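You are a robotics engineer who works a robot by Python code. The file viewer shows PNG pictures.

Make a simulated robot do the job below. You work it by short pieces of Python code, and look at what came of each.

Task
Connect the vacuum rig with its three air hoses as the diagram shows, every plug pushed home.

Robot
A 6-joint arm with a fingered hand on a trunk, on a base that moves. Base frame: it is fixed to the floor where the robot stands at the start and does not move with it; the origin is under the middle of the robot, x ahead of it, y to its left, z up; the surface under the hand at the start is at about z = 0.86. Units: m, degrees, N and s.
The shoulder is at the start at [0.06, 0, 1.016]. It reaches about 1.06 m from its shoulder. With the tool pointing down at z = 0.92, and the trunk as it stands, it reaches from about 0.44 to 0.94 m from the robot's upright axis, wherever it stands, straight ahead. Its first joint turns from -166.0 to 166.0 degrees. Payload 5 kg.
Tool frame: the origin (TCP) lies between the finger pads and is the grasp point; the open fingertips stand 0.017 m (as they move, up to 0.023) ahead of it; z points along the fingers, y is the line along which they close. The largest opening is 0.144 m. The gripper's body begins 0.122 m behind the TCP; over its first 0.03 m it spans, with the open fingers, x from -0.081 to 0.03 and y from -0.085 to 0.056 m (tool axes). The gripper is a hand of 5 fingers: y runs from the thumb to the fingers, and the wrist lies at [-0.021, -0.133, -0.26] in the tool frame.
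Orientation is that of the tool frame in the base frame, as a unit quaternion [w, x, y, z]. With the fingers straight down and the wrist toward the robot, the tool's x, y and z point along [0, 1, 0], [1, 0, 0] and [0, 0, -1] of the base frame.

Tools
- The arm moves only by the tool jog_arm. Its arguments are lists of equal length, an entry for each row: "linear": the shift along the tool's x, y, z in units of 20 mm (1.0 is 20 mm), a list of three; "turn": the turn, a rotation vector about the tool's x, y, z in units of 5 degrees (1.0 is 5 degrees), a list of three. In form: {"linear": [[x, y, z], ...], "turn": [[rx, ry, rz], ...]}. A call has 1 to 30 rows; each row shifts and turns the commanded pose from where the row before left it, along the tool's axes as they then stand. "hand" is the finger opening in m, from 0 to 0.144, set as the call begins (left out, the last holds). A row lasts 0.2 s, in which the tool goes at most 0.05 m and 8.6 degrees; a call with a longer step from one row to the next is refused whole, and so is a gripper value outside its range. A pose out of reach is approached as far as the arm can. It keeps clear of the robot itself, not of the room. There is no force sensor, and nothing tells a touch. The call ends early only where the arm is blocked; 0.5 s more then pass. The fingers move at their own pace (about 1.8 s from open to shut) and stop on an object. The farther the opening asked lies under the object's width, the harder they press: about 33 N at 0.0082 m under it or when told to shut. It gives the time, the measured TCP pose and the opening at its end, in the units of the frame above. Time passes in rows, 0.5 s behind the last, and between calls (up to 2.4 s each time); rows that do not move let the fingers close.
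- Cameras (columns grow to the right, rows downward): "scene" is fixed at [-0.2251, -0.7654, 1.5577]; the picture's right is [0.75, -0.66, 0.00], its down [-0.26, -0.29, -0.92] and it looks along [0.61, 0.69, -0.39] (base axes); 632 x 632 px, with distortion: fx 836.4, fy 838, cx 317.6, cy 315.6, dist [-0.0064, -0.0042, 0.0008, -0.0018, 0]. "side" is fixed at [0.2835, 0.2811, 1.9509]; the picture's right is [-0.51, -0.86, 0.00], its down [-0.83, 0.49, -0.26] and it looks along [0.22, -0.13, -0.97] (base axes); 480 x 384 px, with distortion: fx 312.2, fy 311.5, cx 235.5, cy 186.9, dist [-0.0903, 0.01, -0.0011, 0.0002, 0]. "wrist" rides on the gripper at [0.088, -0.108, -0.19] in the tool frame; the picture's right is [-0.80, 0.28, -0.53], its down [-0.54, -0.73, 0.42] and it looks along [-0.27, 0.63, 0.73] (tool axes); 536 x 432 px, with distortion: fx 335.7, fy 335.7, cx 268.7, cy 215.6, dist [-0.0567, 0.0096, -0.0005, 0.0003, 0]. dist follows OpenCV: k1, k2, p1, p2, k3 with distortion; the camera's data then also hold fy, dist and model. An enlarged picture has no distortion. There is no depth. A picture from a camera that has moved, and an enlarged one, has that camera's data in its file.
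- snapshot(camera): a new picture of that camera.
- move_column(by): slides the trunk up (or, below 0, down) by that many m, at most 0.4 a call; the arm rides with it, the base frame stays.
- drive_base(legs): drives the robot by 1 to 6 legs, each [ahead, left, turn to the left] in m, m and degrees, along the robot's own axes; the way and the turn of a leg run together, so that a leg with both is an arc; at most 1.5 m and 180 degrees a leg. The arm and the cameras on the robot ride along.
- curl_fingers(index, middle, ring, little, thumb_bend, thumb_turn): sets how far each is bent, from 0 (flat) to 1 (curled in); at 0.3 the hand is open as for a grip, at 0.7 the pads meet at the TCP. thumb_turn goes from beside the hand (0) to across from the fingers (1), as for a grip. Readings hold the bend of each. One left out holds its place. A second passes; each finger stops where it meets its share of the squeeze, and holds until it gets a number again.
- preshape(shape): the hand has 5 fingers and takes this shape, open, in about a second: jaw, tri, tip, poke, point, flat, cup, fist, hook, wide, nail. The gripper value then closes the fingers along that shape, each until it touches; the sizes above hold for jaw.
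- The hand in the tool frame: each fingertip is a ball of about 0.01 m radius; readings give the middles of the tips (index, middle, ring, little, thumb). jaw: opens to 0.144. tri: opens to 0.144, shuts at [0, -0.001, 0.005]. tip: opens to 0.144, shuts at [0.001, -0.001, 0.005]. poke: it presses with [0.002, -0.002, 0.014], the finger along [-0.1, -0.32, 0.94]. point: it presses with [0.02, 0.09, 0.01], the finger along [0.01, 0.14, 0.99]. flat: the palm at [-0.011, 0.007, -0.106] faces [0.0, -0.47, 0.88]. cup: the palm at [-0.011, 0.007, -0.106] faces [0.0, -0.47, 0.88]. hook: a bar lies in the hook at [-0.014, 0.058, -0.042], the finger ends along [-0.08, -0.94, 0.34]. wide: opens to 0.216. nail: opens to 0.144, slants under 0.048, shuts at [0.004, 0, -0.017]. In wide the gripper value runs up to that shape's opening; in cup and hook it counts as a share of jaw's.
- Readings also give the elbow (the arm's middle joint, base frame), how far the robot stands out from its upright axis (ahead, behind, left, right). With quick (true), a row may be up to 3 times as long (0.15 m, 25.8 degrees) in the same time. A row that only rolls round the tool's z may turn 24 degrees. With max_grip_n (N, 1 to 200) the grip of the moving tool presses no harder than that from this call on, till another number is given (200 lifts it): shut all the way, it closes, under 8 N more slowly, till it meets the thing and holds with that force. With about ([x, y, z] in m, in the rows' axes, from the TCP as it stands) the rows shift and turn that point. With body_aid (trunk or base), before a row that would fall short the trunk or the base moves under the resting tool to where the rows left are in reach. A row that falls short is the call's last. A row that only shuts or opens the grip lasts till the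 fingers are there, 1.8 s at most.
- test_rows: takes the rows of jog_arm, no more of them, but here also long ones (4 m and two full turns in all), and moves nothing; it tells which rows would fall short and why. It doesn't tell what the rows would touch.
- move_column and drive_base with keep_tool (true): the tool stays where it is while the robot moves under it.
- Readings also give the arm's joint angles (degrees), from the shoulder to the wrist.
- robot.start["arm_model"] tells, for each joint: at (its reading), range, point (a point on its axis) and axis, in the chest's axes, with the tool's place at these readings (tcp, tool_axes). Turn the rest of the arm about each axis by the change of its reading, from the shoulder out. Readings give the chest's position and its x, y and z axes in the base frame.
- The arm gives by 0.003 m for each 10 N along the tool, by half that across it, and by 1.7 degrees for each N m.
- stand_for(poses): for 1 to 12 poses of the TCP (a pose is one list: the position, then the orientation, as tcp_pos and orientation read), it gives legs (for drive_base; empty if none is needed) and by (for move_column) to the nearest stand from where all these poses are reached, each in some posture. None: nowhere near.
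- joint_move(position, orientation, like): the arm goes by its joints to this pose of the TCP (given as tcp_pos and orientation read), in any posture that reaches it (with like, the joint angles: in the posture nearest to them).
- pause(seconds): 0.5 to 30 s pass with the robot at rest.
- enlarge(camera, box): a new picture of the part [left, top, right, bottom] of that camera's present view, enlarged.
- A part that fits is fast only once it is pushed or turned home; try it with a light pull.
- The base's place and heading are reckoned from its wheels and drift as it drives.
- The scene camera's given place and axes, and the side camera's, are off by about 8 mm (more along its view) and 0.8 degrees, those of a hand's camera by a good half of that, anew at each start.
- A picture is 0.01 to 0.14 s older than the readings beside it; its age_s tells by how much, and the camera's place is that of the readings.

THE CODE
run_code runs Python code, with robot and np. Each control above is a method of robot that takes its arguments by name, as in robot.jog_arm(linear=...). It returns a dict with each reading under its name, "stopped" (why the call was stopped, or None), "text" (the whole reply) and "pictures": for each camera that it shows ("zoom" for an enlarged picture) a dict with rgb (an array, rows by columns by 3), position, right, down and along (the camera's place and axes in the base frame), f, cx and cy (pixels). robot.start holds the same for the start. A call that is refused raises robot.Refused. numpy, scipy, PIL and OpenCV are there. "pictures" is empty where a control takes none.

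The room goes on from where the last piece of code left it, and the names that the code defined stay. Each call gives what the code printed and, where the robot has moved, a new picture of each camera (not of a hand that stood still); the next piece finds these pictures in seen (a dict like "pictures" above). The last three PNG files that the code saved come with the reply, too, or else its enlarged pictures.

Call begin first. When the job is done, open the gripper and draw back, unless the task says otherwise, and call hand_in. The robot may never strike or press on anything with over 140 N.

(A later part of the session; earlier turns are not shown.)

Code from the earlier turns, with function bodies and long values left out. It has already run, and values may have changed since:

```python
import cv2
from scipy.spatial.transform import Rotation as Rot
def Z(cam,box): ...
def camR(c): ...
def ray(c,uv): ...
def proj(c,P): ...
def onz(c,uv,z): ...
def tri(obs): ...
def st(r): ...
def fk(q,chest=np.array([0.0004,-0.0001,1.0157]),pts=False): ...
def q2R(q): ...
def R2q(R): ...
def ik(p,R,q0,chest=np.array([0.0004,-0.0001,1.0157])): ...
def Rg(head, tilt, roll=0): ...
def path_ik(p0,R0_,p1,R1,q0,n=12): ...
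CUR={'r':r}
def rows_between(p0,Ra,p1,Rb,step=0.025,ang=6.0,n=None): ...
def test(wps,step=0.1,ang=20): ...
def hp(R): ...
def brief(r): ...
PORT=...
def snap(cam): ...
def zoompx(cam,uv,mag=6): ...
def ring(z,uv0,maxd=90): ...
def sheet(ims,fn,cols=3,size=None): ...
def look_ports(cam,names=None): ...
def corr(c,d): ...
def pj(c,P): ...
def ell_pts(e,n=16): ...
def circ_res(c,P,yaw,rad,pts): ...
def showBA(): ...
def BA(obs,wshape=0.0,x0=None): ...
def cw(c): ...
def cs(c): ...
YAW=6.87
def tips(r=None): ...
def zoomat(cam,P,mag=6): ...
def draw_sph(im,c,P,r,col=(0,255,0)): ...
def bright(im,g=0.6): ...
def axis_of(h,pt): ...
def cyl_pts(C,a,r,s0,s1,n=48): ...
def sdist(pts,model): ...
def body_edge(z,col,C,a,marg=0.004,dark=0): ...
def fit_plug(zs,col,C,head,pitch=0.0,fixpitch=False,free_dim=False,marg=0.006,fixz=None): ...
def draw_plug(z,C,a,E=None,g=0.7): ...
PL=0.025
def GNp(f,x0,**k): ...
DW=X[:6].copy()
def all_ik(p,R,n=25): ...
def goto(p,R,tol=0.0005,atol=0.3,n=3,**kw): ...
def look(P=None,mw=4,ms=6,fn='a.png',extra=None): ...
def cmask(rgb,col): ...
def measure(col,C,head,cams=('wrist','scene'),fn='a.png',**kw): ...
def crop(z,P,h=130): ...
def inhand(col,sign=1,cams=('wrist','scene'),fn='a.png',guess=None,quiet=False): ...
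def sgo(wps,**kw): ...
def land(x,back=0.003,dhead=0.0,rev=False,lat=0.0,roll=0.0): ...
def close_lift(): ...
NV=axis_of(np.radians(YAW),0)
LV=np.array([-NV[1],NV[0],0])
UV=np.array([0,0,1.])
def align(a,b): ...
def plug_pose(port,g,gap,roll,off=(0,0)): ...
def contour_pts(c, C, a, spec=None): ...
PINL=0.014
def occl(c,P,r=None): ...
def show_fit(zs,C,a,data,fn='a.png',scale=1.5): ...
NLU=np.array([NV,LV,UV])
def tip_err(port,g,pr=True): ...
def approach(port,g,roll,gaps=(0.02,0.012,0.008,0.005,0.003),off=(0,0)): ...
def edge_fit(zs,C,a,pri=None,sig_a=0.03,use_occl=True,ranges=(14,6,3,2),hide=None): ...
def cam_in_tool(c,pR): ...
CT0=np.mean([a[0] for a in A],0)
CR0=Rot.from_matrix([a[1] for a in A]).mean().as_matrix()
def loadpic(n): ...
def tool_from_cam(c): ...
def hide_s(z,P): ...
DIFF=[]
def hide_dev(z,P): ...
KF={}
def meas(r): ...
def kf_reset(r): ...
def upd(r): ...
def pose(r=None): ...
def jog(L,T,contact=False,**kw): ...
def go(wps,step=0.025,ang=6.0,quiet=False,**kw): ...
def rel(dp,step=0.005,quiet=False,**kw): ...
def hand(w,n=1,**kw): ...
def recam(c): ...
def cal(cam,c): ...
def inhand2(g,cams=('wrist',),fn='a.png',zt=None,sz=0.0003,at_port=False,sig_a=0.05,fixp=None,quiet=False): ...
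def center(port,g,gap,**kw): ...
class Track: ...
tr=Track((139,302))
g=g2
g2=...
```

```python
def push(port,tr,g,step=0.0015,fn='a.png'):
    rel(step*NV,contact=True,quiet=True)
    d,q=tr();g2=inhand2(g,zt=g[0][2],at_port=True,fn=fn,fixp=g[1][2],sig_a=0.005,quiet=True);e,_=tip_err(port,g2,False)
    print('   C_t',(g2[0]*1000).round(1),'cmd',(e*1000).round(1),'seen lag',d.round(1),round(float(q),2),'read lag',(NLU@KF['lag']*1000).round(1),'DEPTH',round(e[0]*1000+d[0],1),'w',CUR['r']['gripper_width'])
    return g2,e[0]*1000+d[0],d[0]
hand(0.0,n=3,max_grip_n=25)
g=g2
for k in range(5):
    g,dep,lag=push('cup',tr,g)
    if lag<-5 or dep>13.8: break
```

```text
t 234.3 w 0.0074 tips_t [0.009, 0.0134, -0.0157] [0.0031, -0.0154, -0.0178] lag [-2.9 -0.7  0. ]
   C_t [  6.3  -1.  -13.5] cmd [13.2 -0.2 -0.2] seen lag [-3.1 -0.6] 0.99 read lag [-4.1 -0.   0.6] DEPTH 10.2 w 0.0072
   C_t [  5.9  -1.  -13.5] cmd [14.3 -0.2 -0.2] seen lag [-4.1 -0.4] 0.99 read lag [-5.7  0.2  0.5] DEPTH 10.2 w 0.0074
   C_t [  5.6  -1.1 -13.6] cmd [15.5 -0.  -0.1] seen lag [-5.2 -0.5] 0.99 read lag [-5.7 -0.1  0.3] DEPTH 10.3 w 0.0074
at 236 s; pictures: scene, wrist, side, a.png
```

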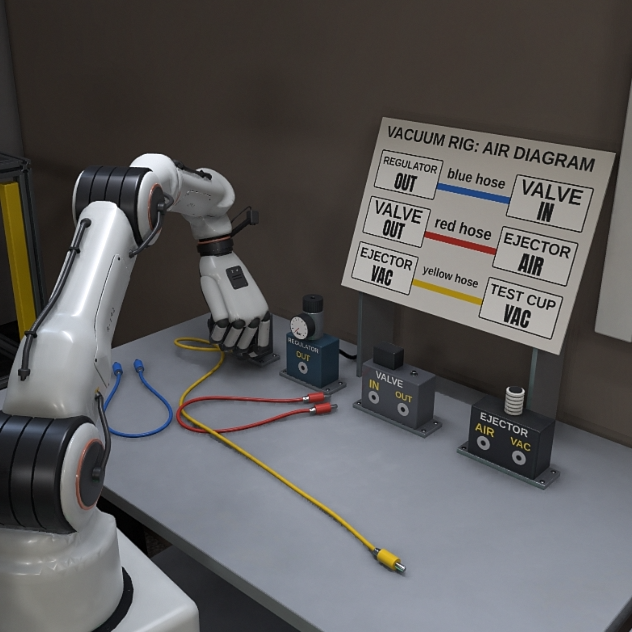

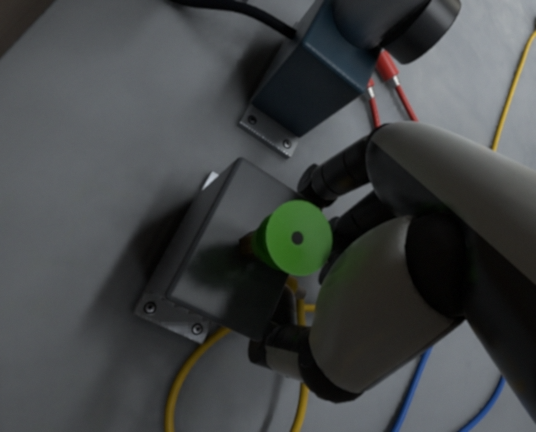

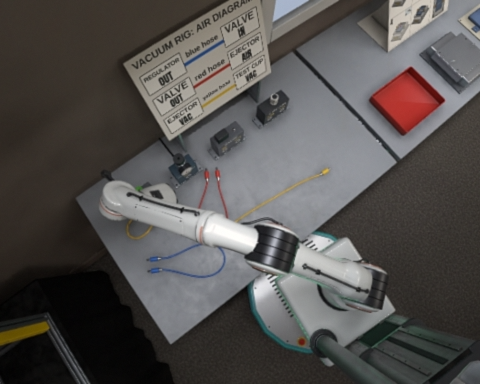

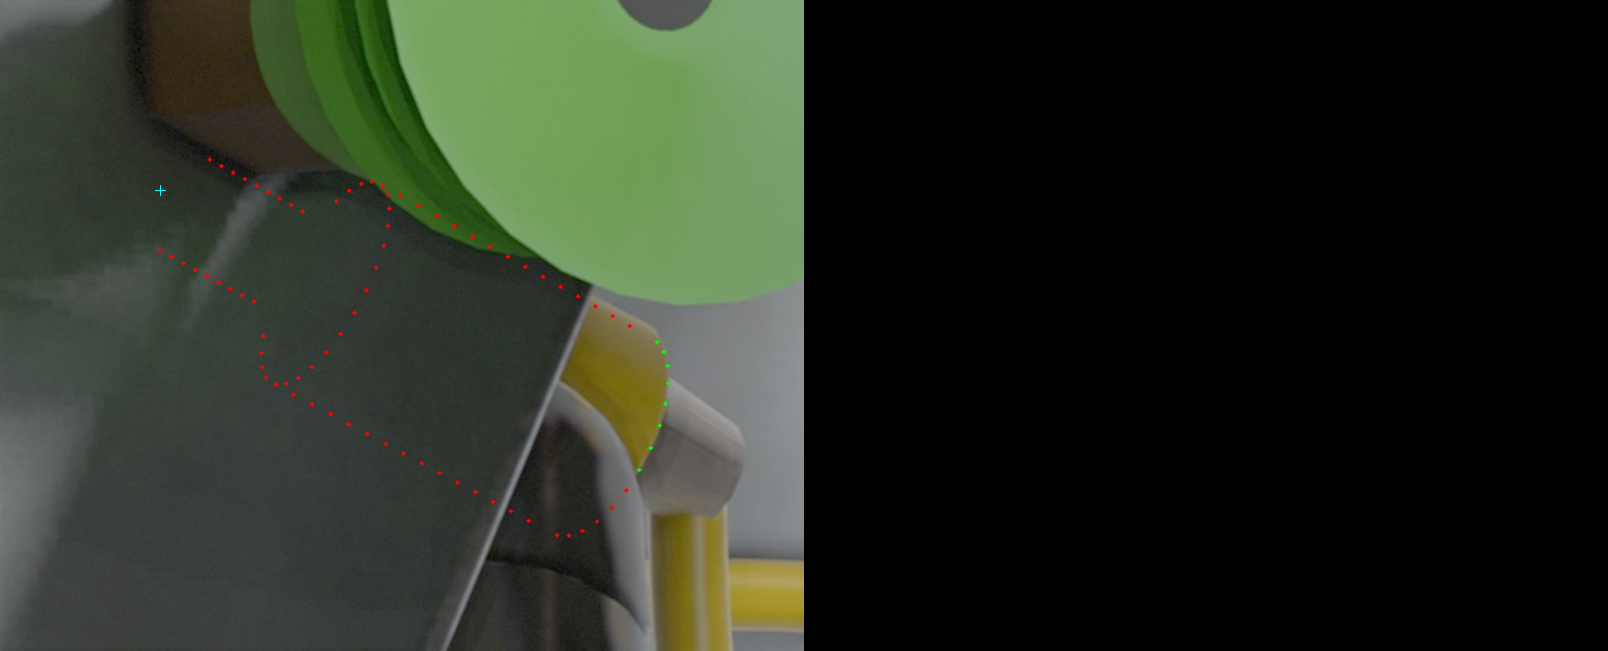

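```python
zs=[zoomat('scene',PORT['cup']+[0,-0.02,0.04],6),zoomat('wrist',PORT['cup']+[0,0,0.04],2.5)]
sheet([bright(z['rgb'],0.6) for z in zs],'b.png',2)
g,dep,lag=push('cup',tr,g,-0.004)
hand(0.0,n=3,max_grip_n=12)
for k in range(3):
    g,dep,lag=push('cup',tr,g,-0.0015);print(CUR['r']['fingertips'][0],CUR['r']['fingertips'][4])
```

```text
C_t [  6.3  -1.2 -13.6] cmd [12.3 -0.  -0.1] seen lag [-1.9 -0.5] 0.99 read lag [-2.9 -0.5  0.4] DEPTH 10.4 w 0.0074
t 237.5 w 0.0077 tips_t [0.0039, 0.0125, -0.0161] [0.004, -0.0168, -0.0181] lag [-1.2  0.6  2.3]
   C_t [  5.3  -3.  -13.6] cmd [9.8 1.7 0.5] seen lag [0.6 0.8] 0.98 read lag [0.2 0.5 1.8] DEPTH 10.4 w 0.0078
[0.0039, 0.0125, -0.0161] [0.004, -0.0168, -0.0181]
   C_t [  6.1  -3.  -13.6] cmd [9.2 1.7 0.5] seen lag [1.3 0.7] 0.99 read lag [0.8 0.5 1.5] DEPTH 10.5 w 0.0082
[0.0045, 0.0131, -0.0158] [0.0047, -0.0172, -0.0186]
   C_t [  7.3  -3.2 -13.6] cmd [8.9 1.8 0.6] seen lag [1.6 0.3] 0.99 read lag [ 0.3 -0.1  2.7] DEPTH 10.5 w 0.0082
[0.0045, 0.0131, -0.0158] [0.0056, -0.0167, -0.0184]
at 239 s; pictures: scene, wrist, side, b.png, a.png
```

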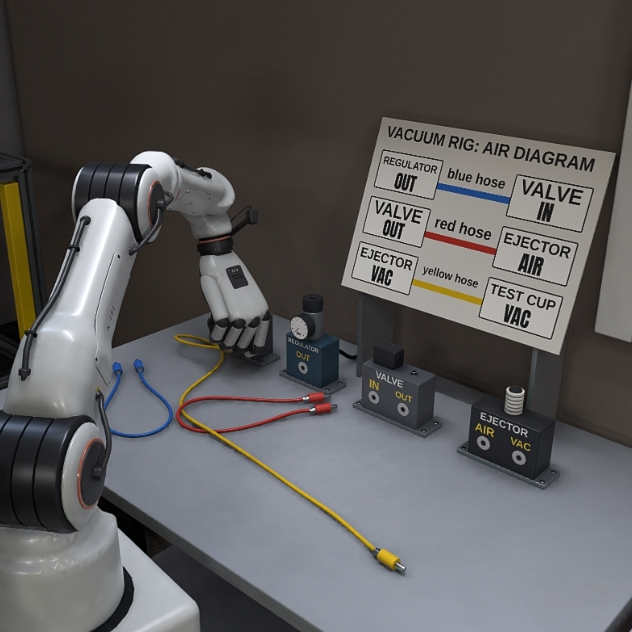

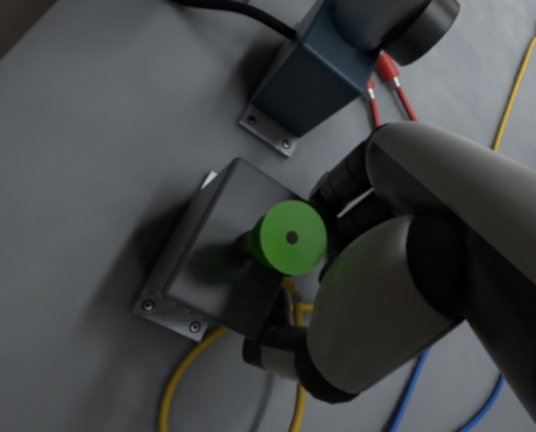

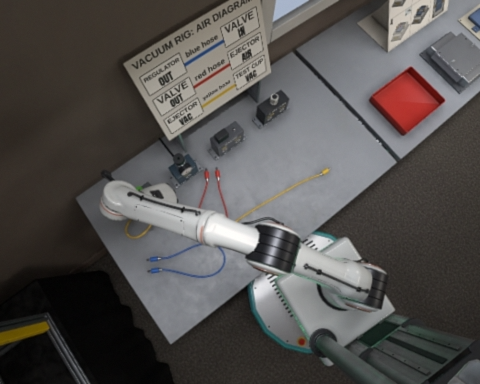

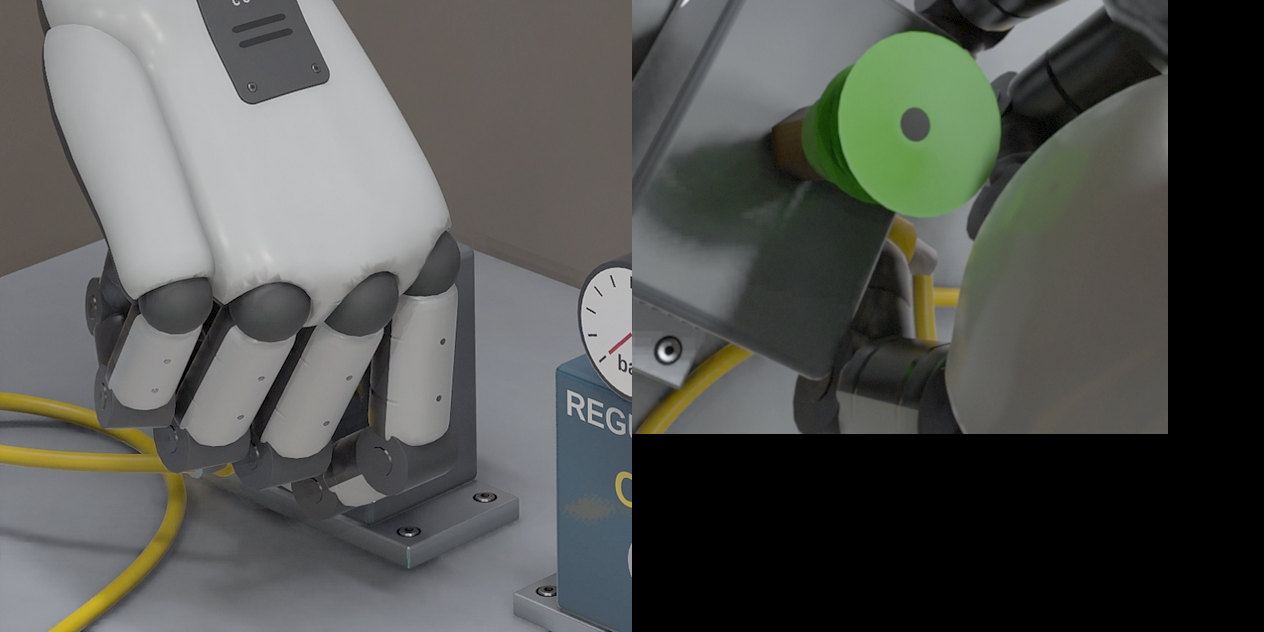

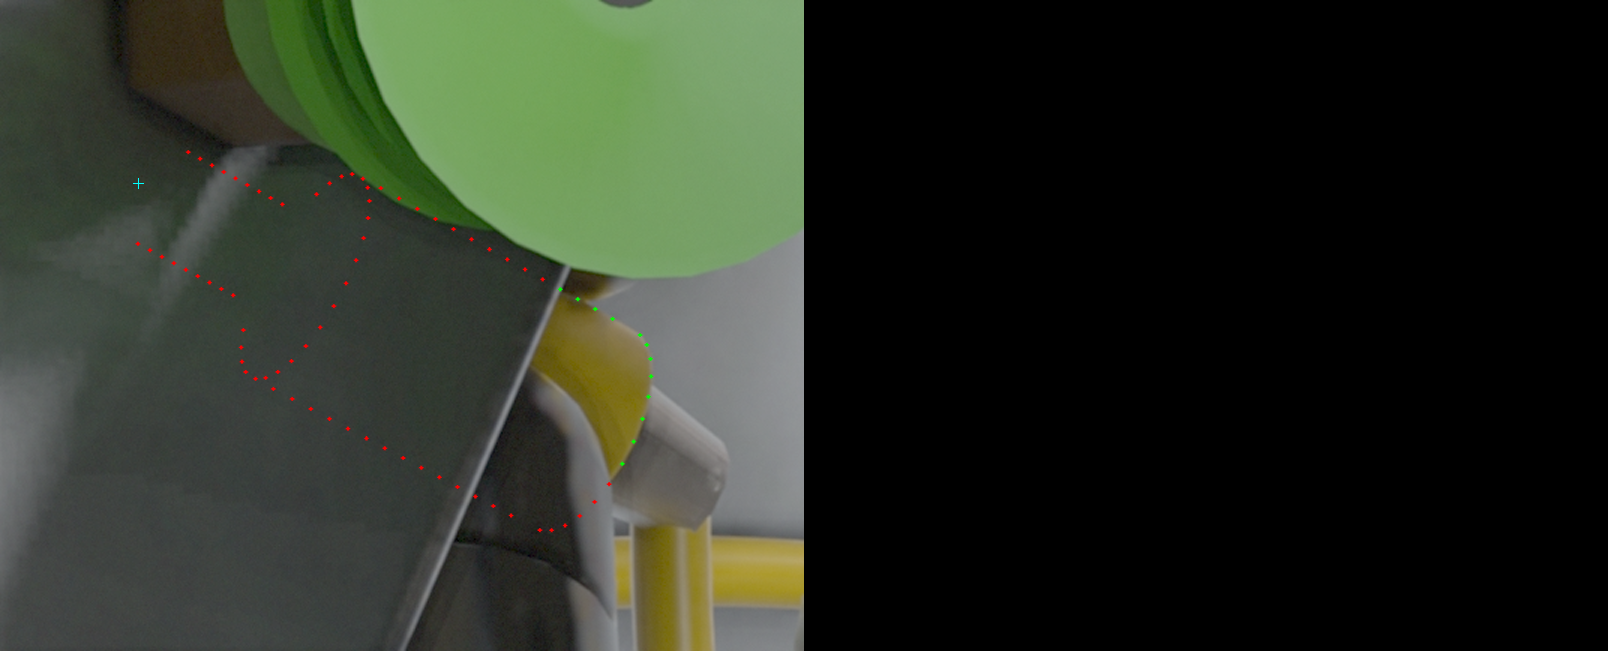

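```python
hand(0.032,n=2,max_grip_n=5)
p,R=pose()
rel(-0.004*NV-0.03*R[:,2],step=0.006)
rel(-0.02*NV+0.03*UV,step=0.008)
sgo(((0.50,0.36,1.0),Rg(70,0)))
def check_port(port,col,fn='a.png',cams=('wrist','scene')):
    C=PORT[port]-NV*(PL/2+0.002)
    zs=[zoomat(c,C,6) for c in cams]
    ims=[]
    x,sd,E=fit_plug(zs,col,C,YAW,marg=0.005)
    a=axis_of(x[3],x[4]);print(port,'front face n,l,u mm',(NLU@(x[:3]+a*PL/2-PORT[port])*1000).round(1),np.degrees(x[3:5]).round(1),[len(e) for e in E])
    sheet([cv2.resize(bright(z['rgb'],0.6)[cy-130:cy+130,cx-160:cx+160],None,fx=2.5,fy=2.5,interpolation=cv2.INTER_CUBIC) for z in zs for cx,cy in [np.clip(pj(z,C)[0].astype(int),[160,130],[z['rgb'].shape[1]-160,z['rgb'].shape[0]-130])]],fn,2)
    return zs
zs=check_port('cup','y')
```

```text
t 241.1 w 0.0319 tips_t [0.0026, 0.0259, -0.0147] [0.0029, -0.0273, -0.017] lag [ 0.2 -0.5 -1. ]
t 242.8 p [0.5967 0.4073 0.9111] lag n,l,u mm [-1.7  0.5 -0.1] w 0.0319 tips_t [0.0026, 0.0259, -0.0147] [0.0029, -0.0273, -0.017]
t 244.2 p [0.577  0.4046 0.9409] lag n,l,u mm [ 0.1 -0.7 -0.5] w 0.0319 tips_t [0.0026, 0.0259, -0.0147] [0.0029, -0.0273, -0.017]
t 247.2 p [0.499  0.3606 0.9998] h/t/r [69.96  0.04  0.01] w 0.0319 J [-52, 11, 0, 105, -61, 69, 74] chestz 1.0637 
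   lag mm [-1.1  0.6 -0.2]
cup front face n,l,u mm [-5.1 -0.  -0.3] [6.1 1.7] [184, 101]
at 247 s; pictures: scene, wrist, side, a.png
```

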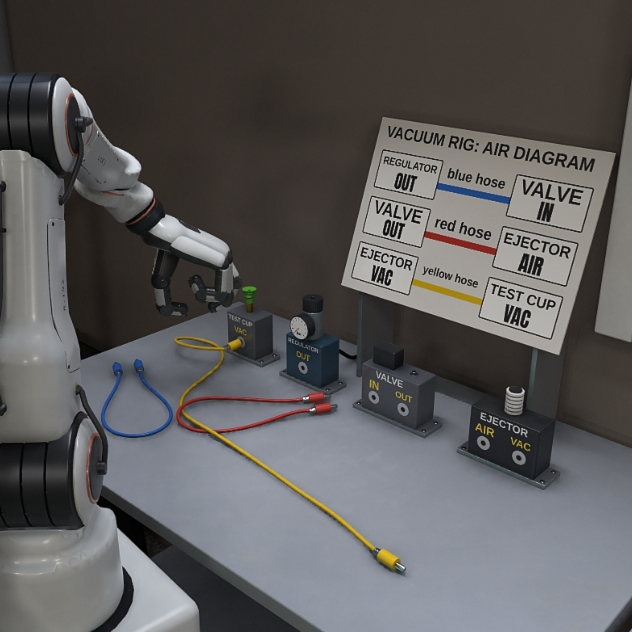

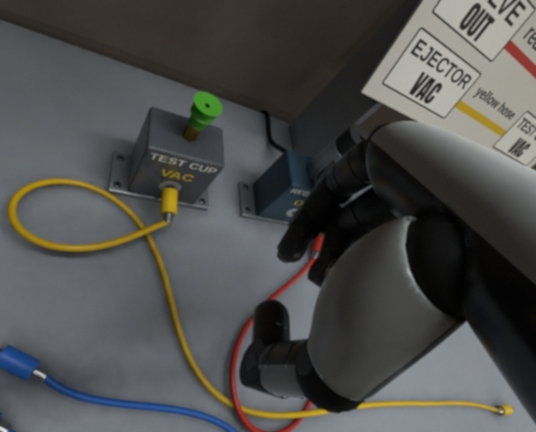

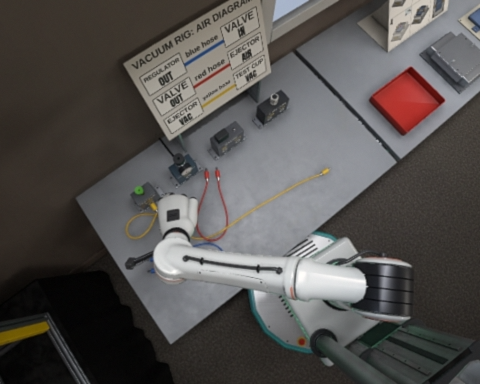

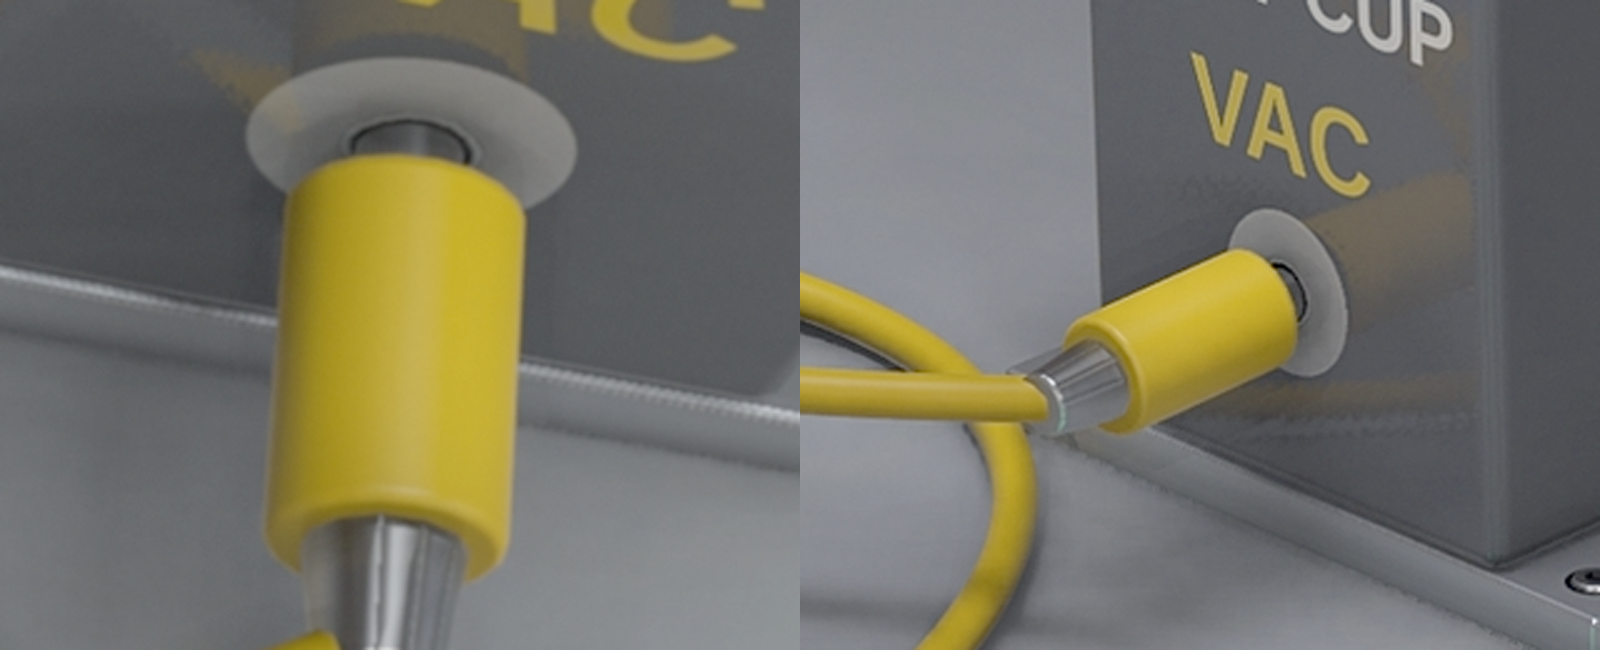

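```python
upd(robot.preshape(shape='tip'));hand(0.03,n=2,max_grip_n=10)
PC=np.array([0.0003,-0.0008,0.005])
R=Rg(YAW,42,5);C=PORT['cup']-NV*(0.0045+PL/2+0.001)
sgo([((0.52,0.40,0.97),Rg(20,35,5)),(C-R@PC-0.045*R[:,2],R)])
for d in (0.035,0.025,0.015,0.007,0.0): go((C-R@PC-d*R[:,2],R),step=0.005,quiet=True)
print(NLU@(tips()[[0,4]]-PORT['cup']).T*1000)
zs=look(C,4,6)
```

```text
t 250.7 w 0.0299 tips_t [0.0006, 0.024, 0.0064] [0.0, -0.0272, 0.0038] lag [-0.1 -0.   0.1]
t 254.0 p [0.5764 0.4067 0.9324] h/t/r [ 6.89 42.15  4.88] w 0.0292 J [-58, 35, 0, 91, -78, 86, 158] chestz 1.0638 
   lag mm [ 1.6 -0.  -0.6]
[[-16.7451 -18.9165]
 [-24.5196  26.3505]
 [ -3.0316   2.9749]]
at 259 s; pictures: scene, wrist, side, a.png
```

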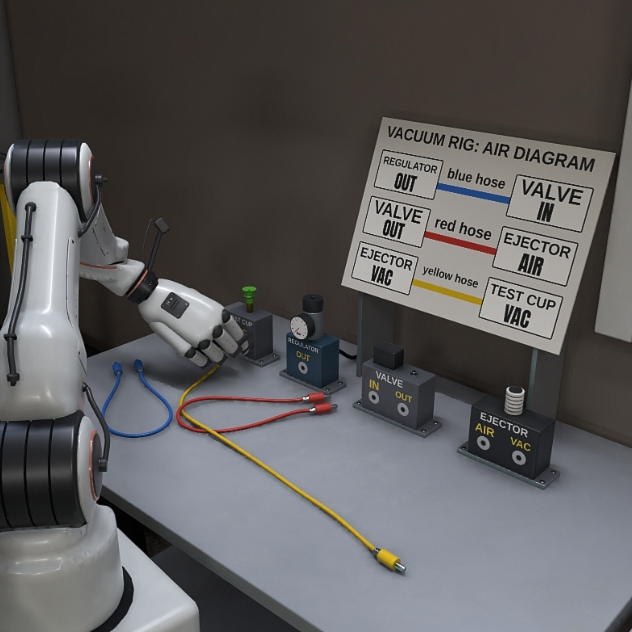

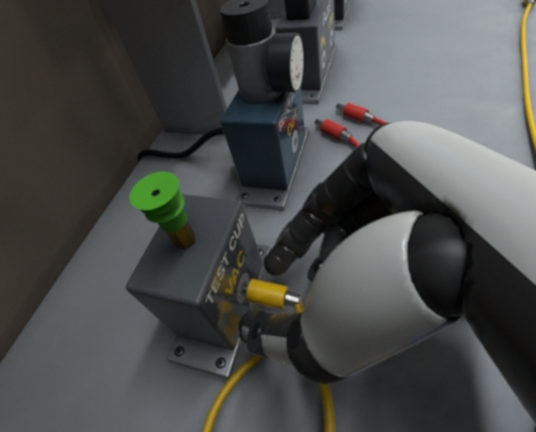

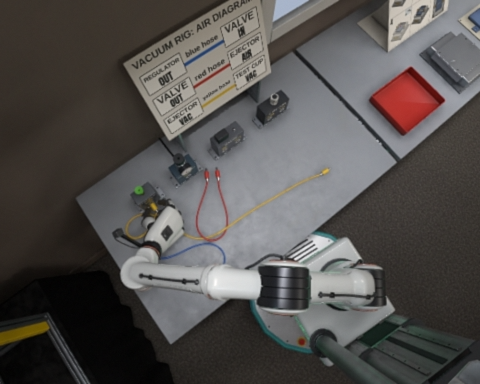

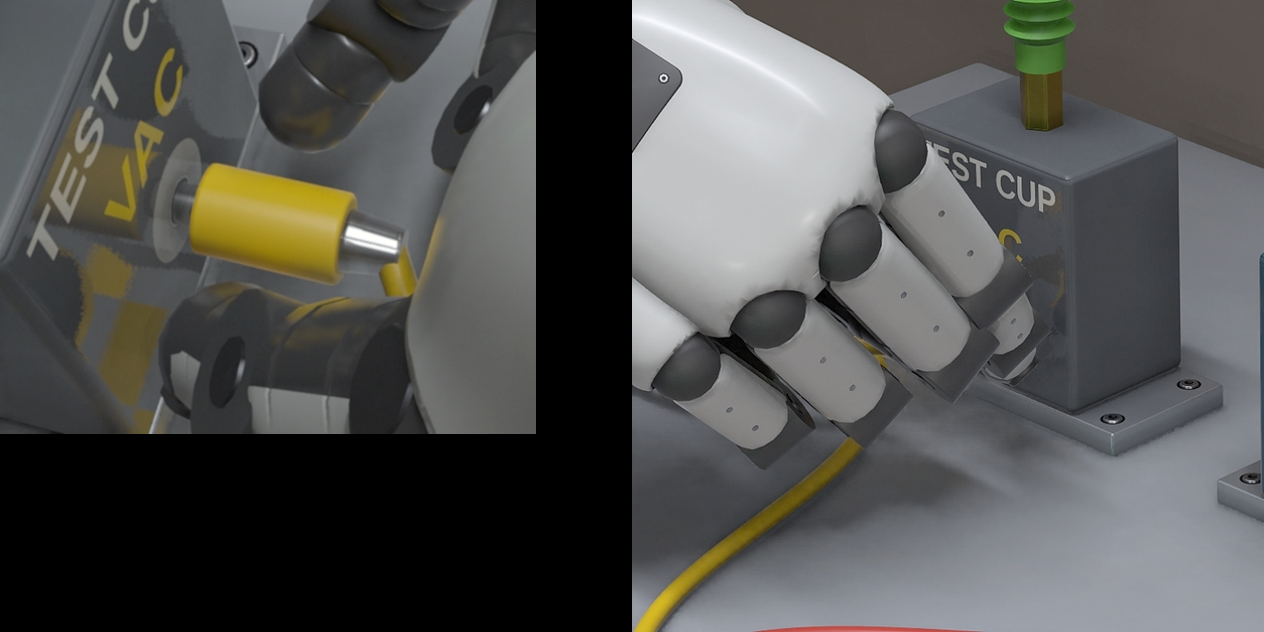

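```python
def gapcrop(port,txt=''):
    z=zoomat('wrist',PORT[port]-0.012*NV,6);im=bright(z['rgb'],0.6)[70:370,60:500].copy()
    cv2.putText(im,txt,(5,20),0,0.6,(0,255,0),2);return im
rel(-0.004*NV)
hand(0.0,n=4,max_grip_n=25)
ims=[gapcrop('cup','closed')]
for k in range(5):
    rel(0.0015*NV,contact=True);ims.append(gapcrop('cup','%.1f lag %.1f'%(1.5*(k+1),KF['lag']@NV*1000)))
sheet(ims,'a.png',3)
```

```text
t 259.3 p [0.6007 0.413  0.8997] lag n,l,u mm [0.3 0.5 0.6] w 0.0292 tips_t [0.0006, 0.024, 0.0064] [0.0, -0.0272, 0.0038]
t 261.4 w 0.01 tips_t [0.0021, 0.014, 0.0067] [-0.0003, -0.0176, 0.0044] lag [0.5 0.3 0.8]
t 261.9 p [0.6022 0.4132 0.8997] lag n,l,u mm [-0.3 -0.3  0. ] w 0.01 tips_t [0.0021, 0.014, 0.0067] [-0.0003, -0.0176, 0.0044]
t 262.3 p [0.6037 0.4133 0.8997] lag n,l,u mm [-2.  -0.7  0.8] w 0.01 tips_t [0.0021, 0.014, 0.0067] [-0.0008, -0.0162, 0.0041]
t 262.7 p [0.6051 0.4135 0.8997] lag n,l,u mm [-3.4 -0.5  1. ] w 0.01 tips_t [0.0015, 0.0132, 0.0059] [-0.0008, -0.0162, 0.0041]
t 263.1 p [0.6066 0.4137 0.8997] lag n,l,u mm [-4.5 -0.9  1. ] w 0.0098 tips_t [0.0039, 0.0132, 0.0064] [-0.0008, -0.0162, 0.0041]
t 263.8 p [0.6081 0.4139 0.8997] lag n,l,u mm [-2.4 -0.2  4.3] w 0.0099 tips_t [0.0083, 0.0099, 0.0054] [-0.0017, -0.0157, 0.004]
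at 264 s; pictures: scene, wrist, side, a.png
```

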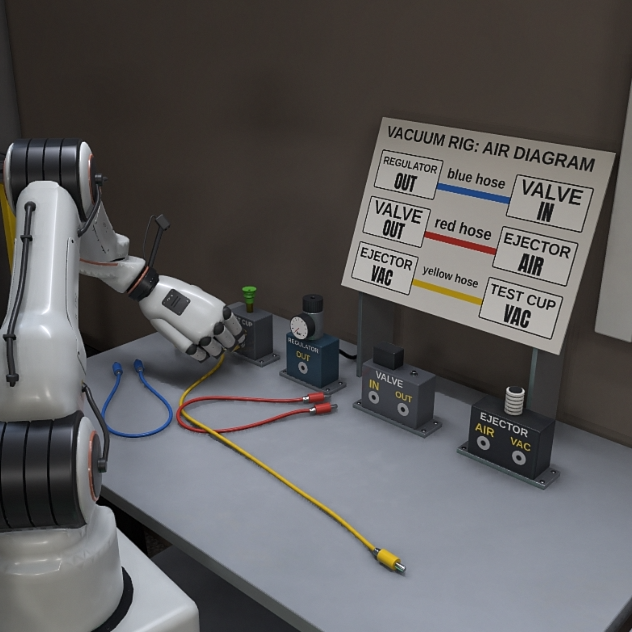

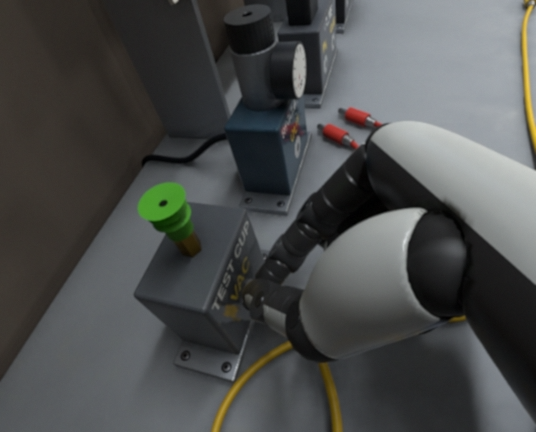

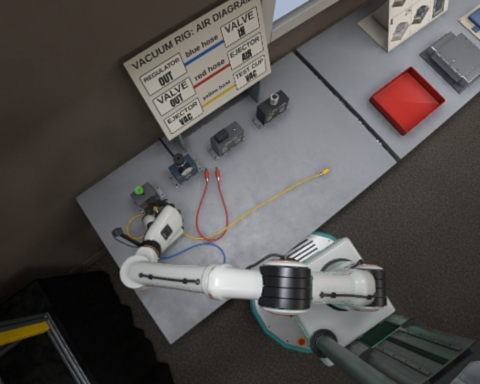

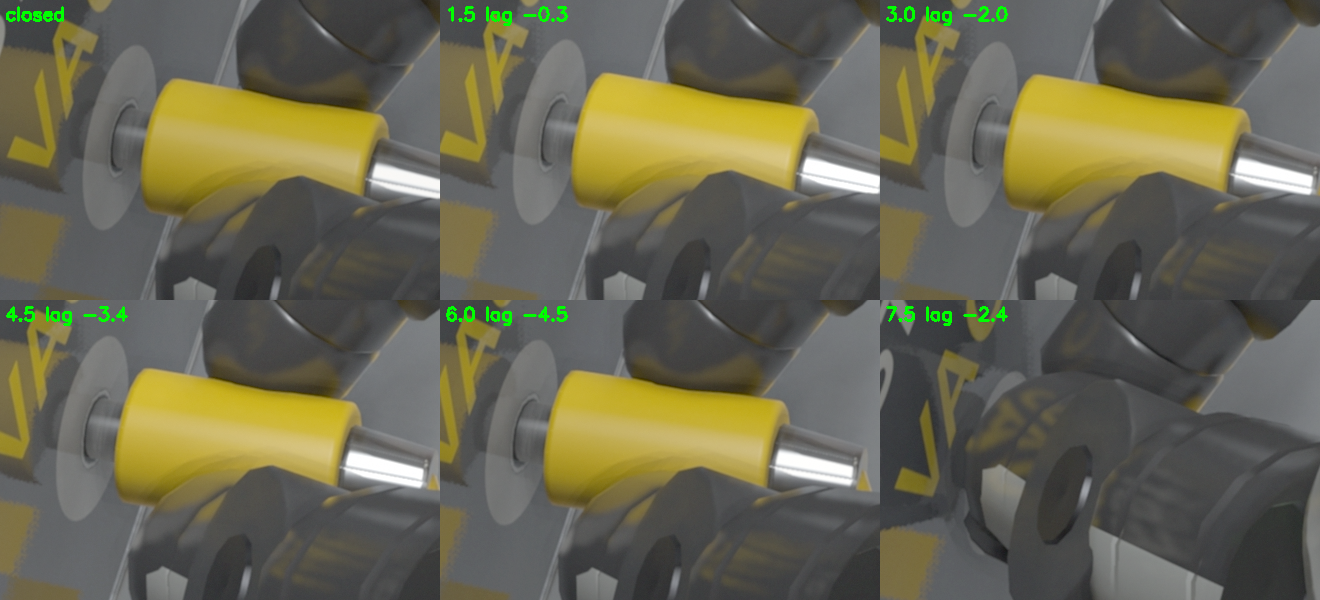

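```python
print(CUR['r']['fingertips'],CUR['r']['gripper_width'])
p,R=pose()
rel(-0.004*NV+0.006*UV,contact=True,hand=0.03,max_grip_n=10)
hand(0.03,n=2)
rel(-0.03*R[:,2],step=0.008)
zs=look(PORT['cup']-0.01*NV,6,6)
```

```text
[[0.0083, 0.0099, 0.0054], [-0.0119, -0.0025, -0.0827], [-0.0364, -0.007, -0.0935], [-0.052, -0.0074, -0.0997], [-0.0017, -0.0157, 0.004]] 0.0099
t 265.1 p [0.6041 0.4134 0.9057] lag n,l,u mm [0.5 0.4 0.8] w 0.0207 tips_t [0.0013, 0.0151, 0.004] [0.0058, -0.014, 0.0022]
t 266.2 w 0.0297 tips_t [0.0004, 0.0252, 0.0056] [0.0007, -0.026, 0.0037] lag [0.4 0.3 0.9]
t 267.6 p [0.5845 0.4091 0.9282] lag n,l,u mm [0.2 0.  0.6] w 0.0297 tips_t [0.0004, 0.0252, 0.0056] [0.0007, -0.026, 0.0037]
at 268 s; pictures: scene, wrist, side, a.png
```

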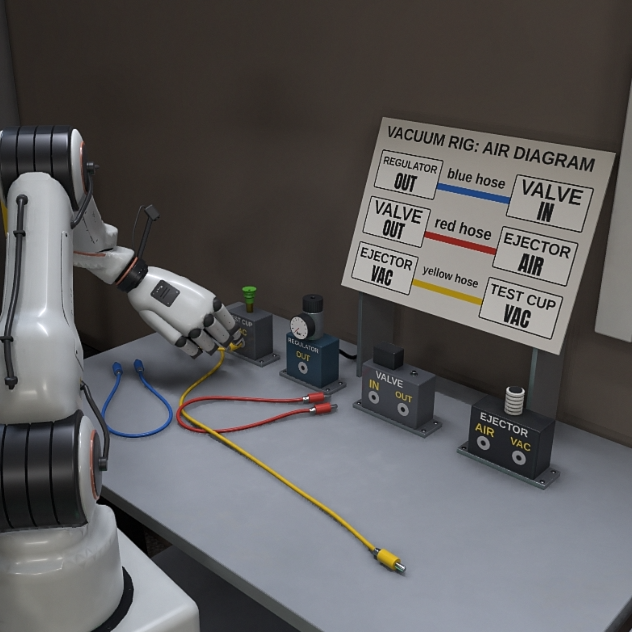

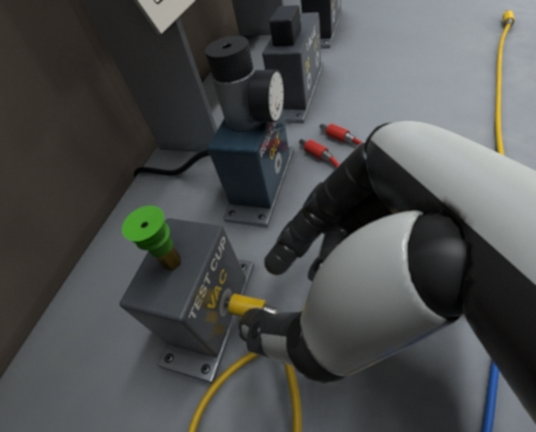

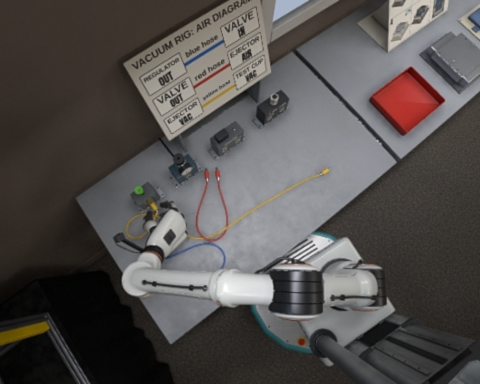

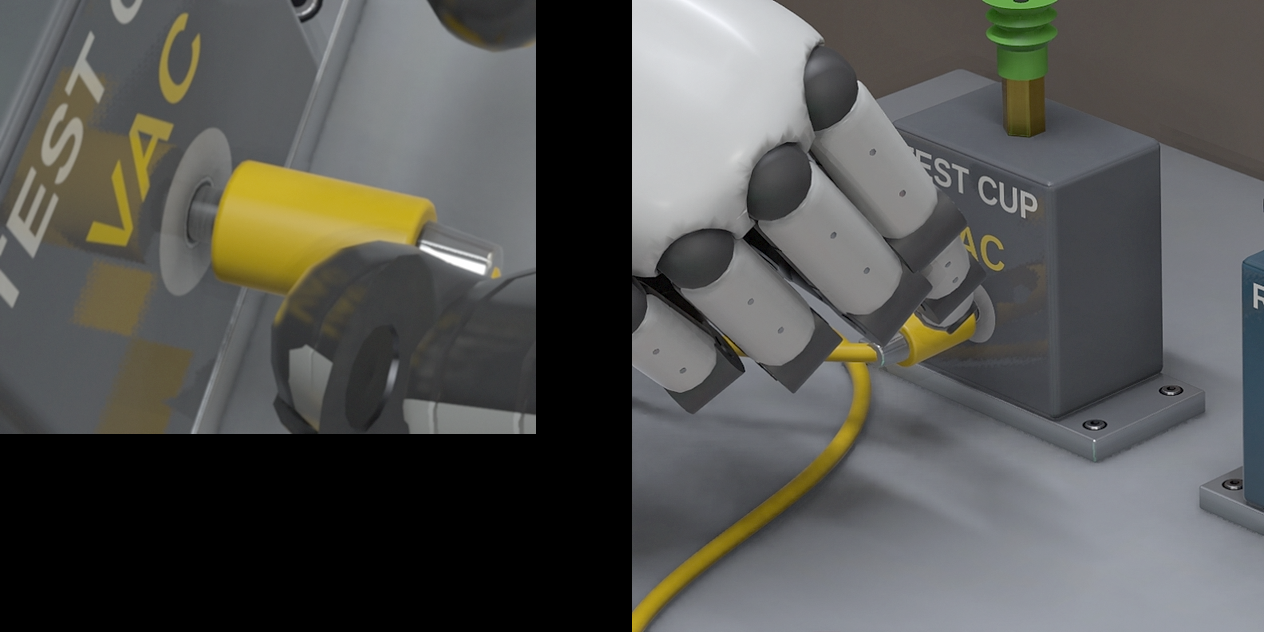

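```python
sgo([((0.53,0.40,0.98),Rg(20,25,0)),((0.50,0.25,0.98),Rg(54,0))])
r=upd(robot.preshape(shape='fist'));print(r['fingertips'],r['bend'])
p,R=pose()
z=zoomat('scene',p+[0,0,0.06],5);im=bright(z['rgb'])
def grid(im,z,xt,col):
    for zt in np.arange(-0.12,0.001,0.02):
        a=pj(z,[p+R@[xt,0.0,zt],p+R@[xt,0.08,zt]]);cv2.line(im,tuple(a[0].astype(int).tolist()),tuple(a[1].astype(int).tolist()),col,1);cv2.putText(im,'%.2f'%zt,tuple(a[1].astype(int).tolist()),0,0.45,col,1)
    for yt in np.arange(0,0.081,0.02):
        a=pj(z,[p+R@[xt,yt,-0.12],p+R@[xt,yt,0]]);cv2.line(im,tuple(a[0].astype(int).tolist()),tuple(a[1].astype(int).tolist()),col,1)
grid(im,z,-0.013,(0,255,0))
sgo(((0.50,0.25,0.98),Rg(-36,0)));p,R=pose()
z=zoomat('scene',p+[0,0,0.06],5);im2=bright(z['rgb'])
for xt in np.arange(-0.06,0.041,0.02):
    a=pj(z,[p+R@[xt,0.055,0.0],p+R@[xt,0.055,-0.12]]);cv2.line(im2,tuple(a[0].astype(int).tolist()),tuple(a[1].astype(int).tolist()),(0,255,0),1);cv2.putText(im2,'%.2f'%xt,tuple(a[0].astype(int).tolist()),0,0.45,(0,255,0),1)
for zt in np.arange(-0.12,0.001,0.02):
    a=pj(z,[p+R@[-0.06,0.055,zt],p+R@[0.04,0.055,zt]]);cv2.line(im2,tuple(a[0].astype(int).tolist()),tuple(a[1].astype(int).tolist()),(0,255,0),1);cv2.putText(im2,'%.2f'%zt,tuple(a[1].astype(int).tolist()),0,0.45,(0,255,0),1)
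sheet([im,im2],'a.png',2)
```

```text
t 270.9 p [0.5006 0.2486 0.981 ] h/t/r [54.05 -0.12  0.19] w 0.0296 J [-44, 5, 0, 115, -62, 71, 82] chestz 1.063 
   lag mm [ 0.6 -1.5  1.1]
[[0.0078, -0.0076, -0.0814], [-0.0132, -0.0113, -0.0741], [-0.0351, -0.014, -0.0848], [-0.0537, -0.014, -0.0872], [0.0292, 0.0312, -0.0287]] [0.99, 0.96, 0.98, 0.96, 0.88, 0.64]
t 276.3 p [0.5011 0.2506 0.9779] h/t/r [-36.11   0.25   0.29] w 0.0 J [-36, 32, 0, 78, -60, 133, 114] chestz 1.063 
   lag mm [ 1.2  0.6 -2.3]
at 276 s; pictures: scene, wrist, side, a.png
```

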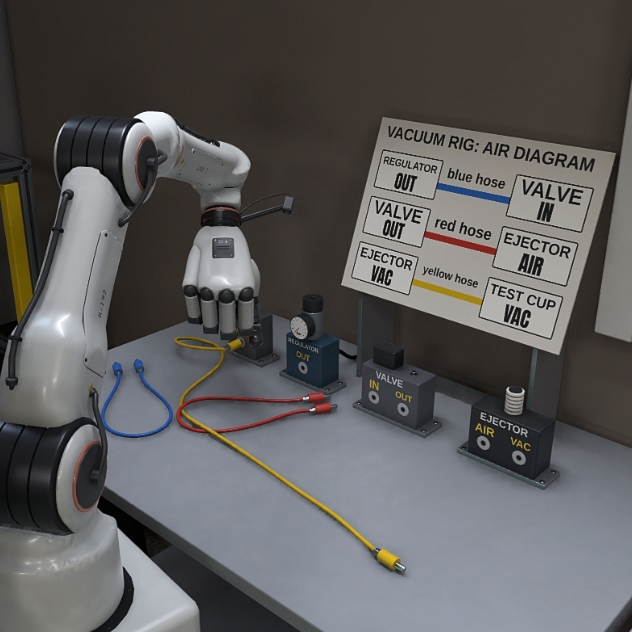

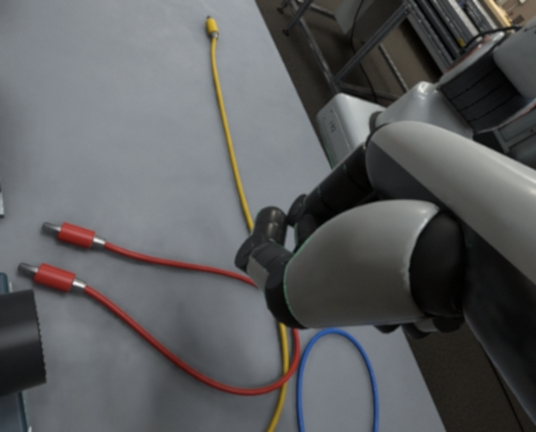

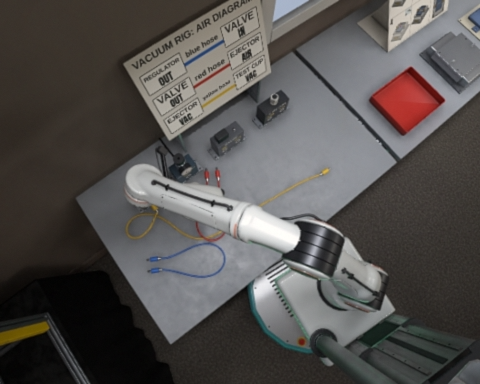

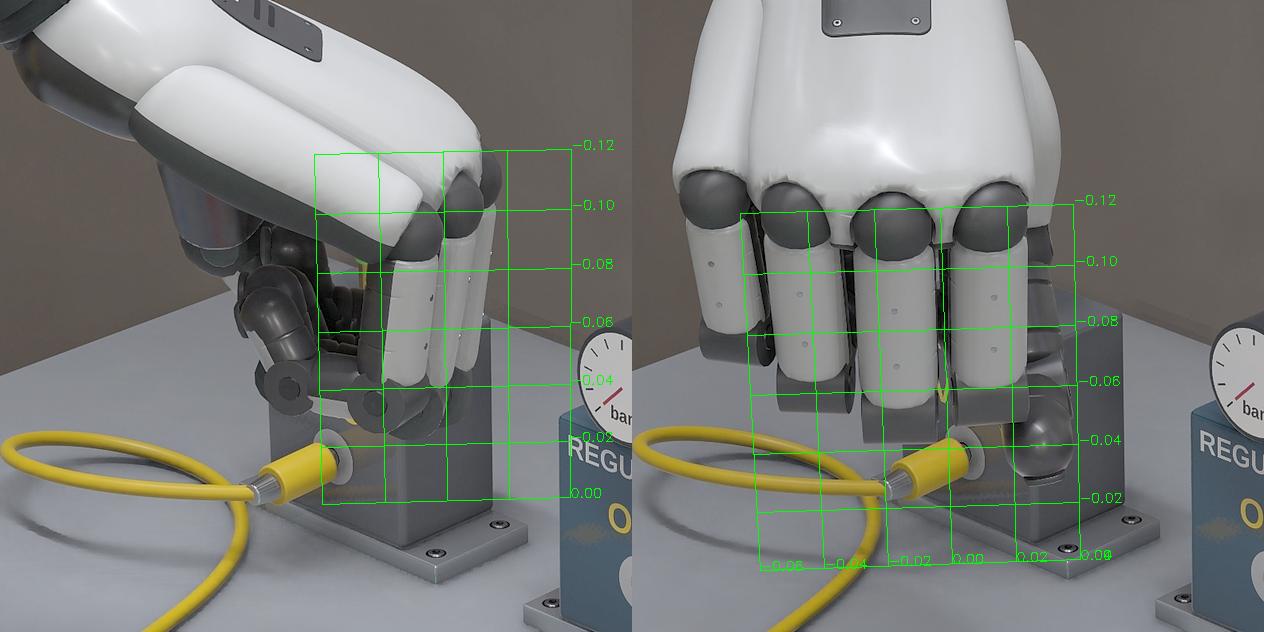

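```python
KN=np.array([-0.014,0.047,-0.050])
R=Rg(YAW+90,18);E=PORT['cup']-NV*0.042
sgo([((0.50,0.30,0.98),Rg(40,10)),(E-0.03*NV+0.05*UV-R@KN,R)])
print(tips()[:,2])
sgo((E-0.025*NV-R@KN,R),step=0.008)
for d in (0.018,0.012,0.006): go((E-d*NV-R@KN,R),step=0.005,quiet=True)
print(tips()[:,2])
def scrop(P,txt='',cam='scene'):
    z=zoomat(cam,P,6);u=pj(z,P)[0].astype(int);h=110;im=np.pad(bright(z['rgb'],0.6),((200,200),(200,200),(0,0)))[u[1]+200-h:u[1]+200+h,u[0]+200-140:u[0]+200+100]
    im=cv2.resize(im,None,fx=1.8,fy=1.8,interpolation=cv2.INTER_CUBIC);cv2.putText(im,txt,(5,20),0,0.6,(0,255,0),2);return im
ims=[scrop(PORT['cup']-0.01*NV,'start')]
for k in range(5):
    rel(0.002*NV,contact=True);ims.append(scrop(PORT['cup']-0.01*NV,'%d lag %.1f'%(k,KF['lag']@NV*1000)))
    if KF['lag']@NV<-0.004: break
sheet(ims,'a.png',3);print(CUR['r']['fingertips'])
```

```text
t 281.4 p [0.502  0.4322 0.9025] h/t/r [96.98 17.81 -0.16] w 0.0 J [-44, 14, 0, 119, -58, 14, 91] chestz 1.063 
   lag mm [-2.2  1.  -0.5]
[0.9829 0.9764 0.9766 0.9766 0.938 ]
t 283.2 p [0.5102 0.4324 0.8531] h/t/r [96.89 17.96  0.36] w 0.0 J [-44, 20, 0, 119, -84, 10, 118] chestz 1.063 
   lag mm [1.8 1.  0.2]
[0.9336 0.9271 0.9272 0.9271 0.8888]
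t 286.8 p [0.53   0.4343 0.8533] lag n,l,u mm [-0.9 -1.2  0.5] w 0.0 tips_t [0.0077, -0.0082, -0.082] [0.0275, 0.0255, -0.0284]
t 287.3 p [0.532  0.4345 0.8533] lag n,l,u mm [ 0.1 -0.8 -0.8] w 0.0 tips_t [0.0077, -0.0082, -0.082] [0.0275, 0.0255, -0.0284]
t 288.2 p [0.534  0.4348 0.8533] lag n,l,u mm [-0.6 -0.4  0.1] w 0.0 tips_t [0.0077, -0.0082, -0.082] [0.0275, 0.0255, -0.0284]
t 288.7 p [0.536  0.435  0.8533] lag n,l,u mm [-0.2  0.3 -0.4] w 0.0 tips_t [0.0077, -0.0082, -0.082] [0.0275, 0.0255, -0.0284]
t 289.2 p [0.5379 0.4353 0.8533] lag n,l,u mm [-1.4  0.1 -0.2] w 0.0 tips_t [0.0077, -0.0082, -0.082] [0.0275, 0.0255, -0.0284]
[[0.0077, -0.0082, -0.082], [-0.0133, -0.0104, -0.0825], [-0.0355, -0.0142, -0.0893], [-0.0528, -0.0142, -0.0949], [0.0275, 0.0255, -0.0284]]
at 289 s; pictures: scene, wrist, side, a.png
```

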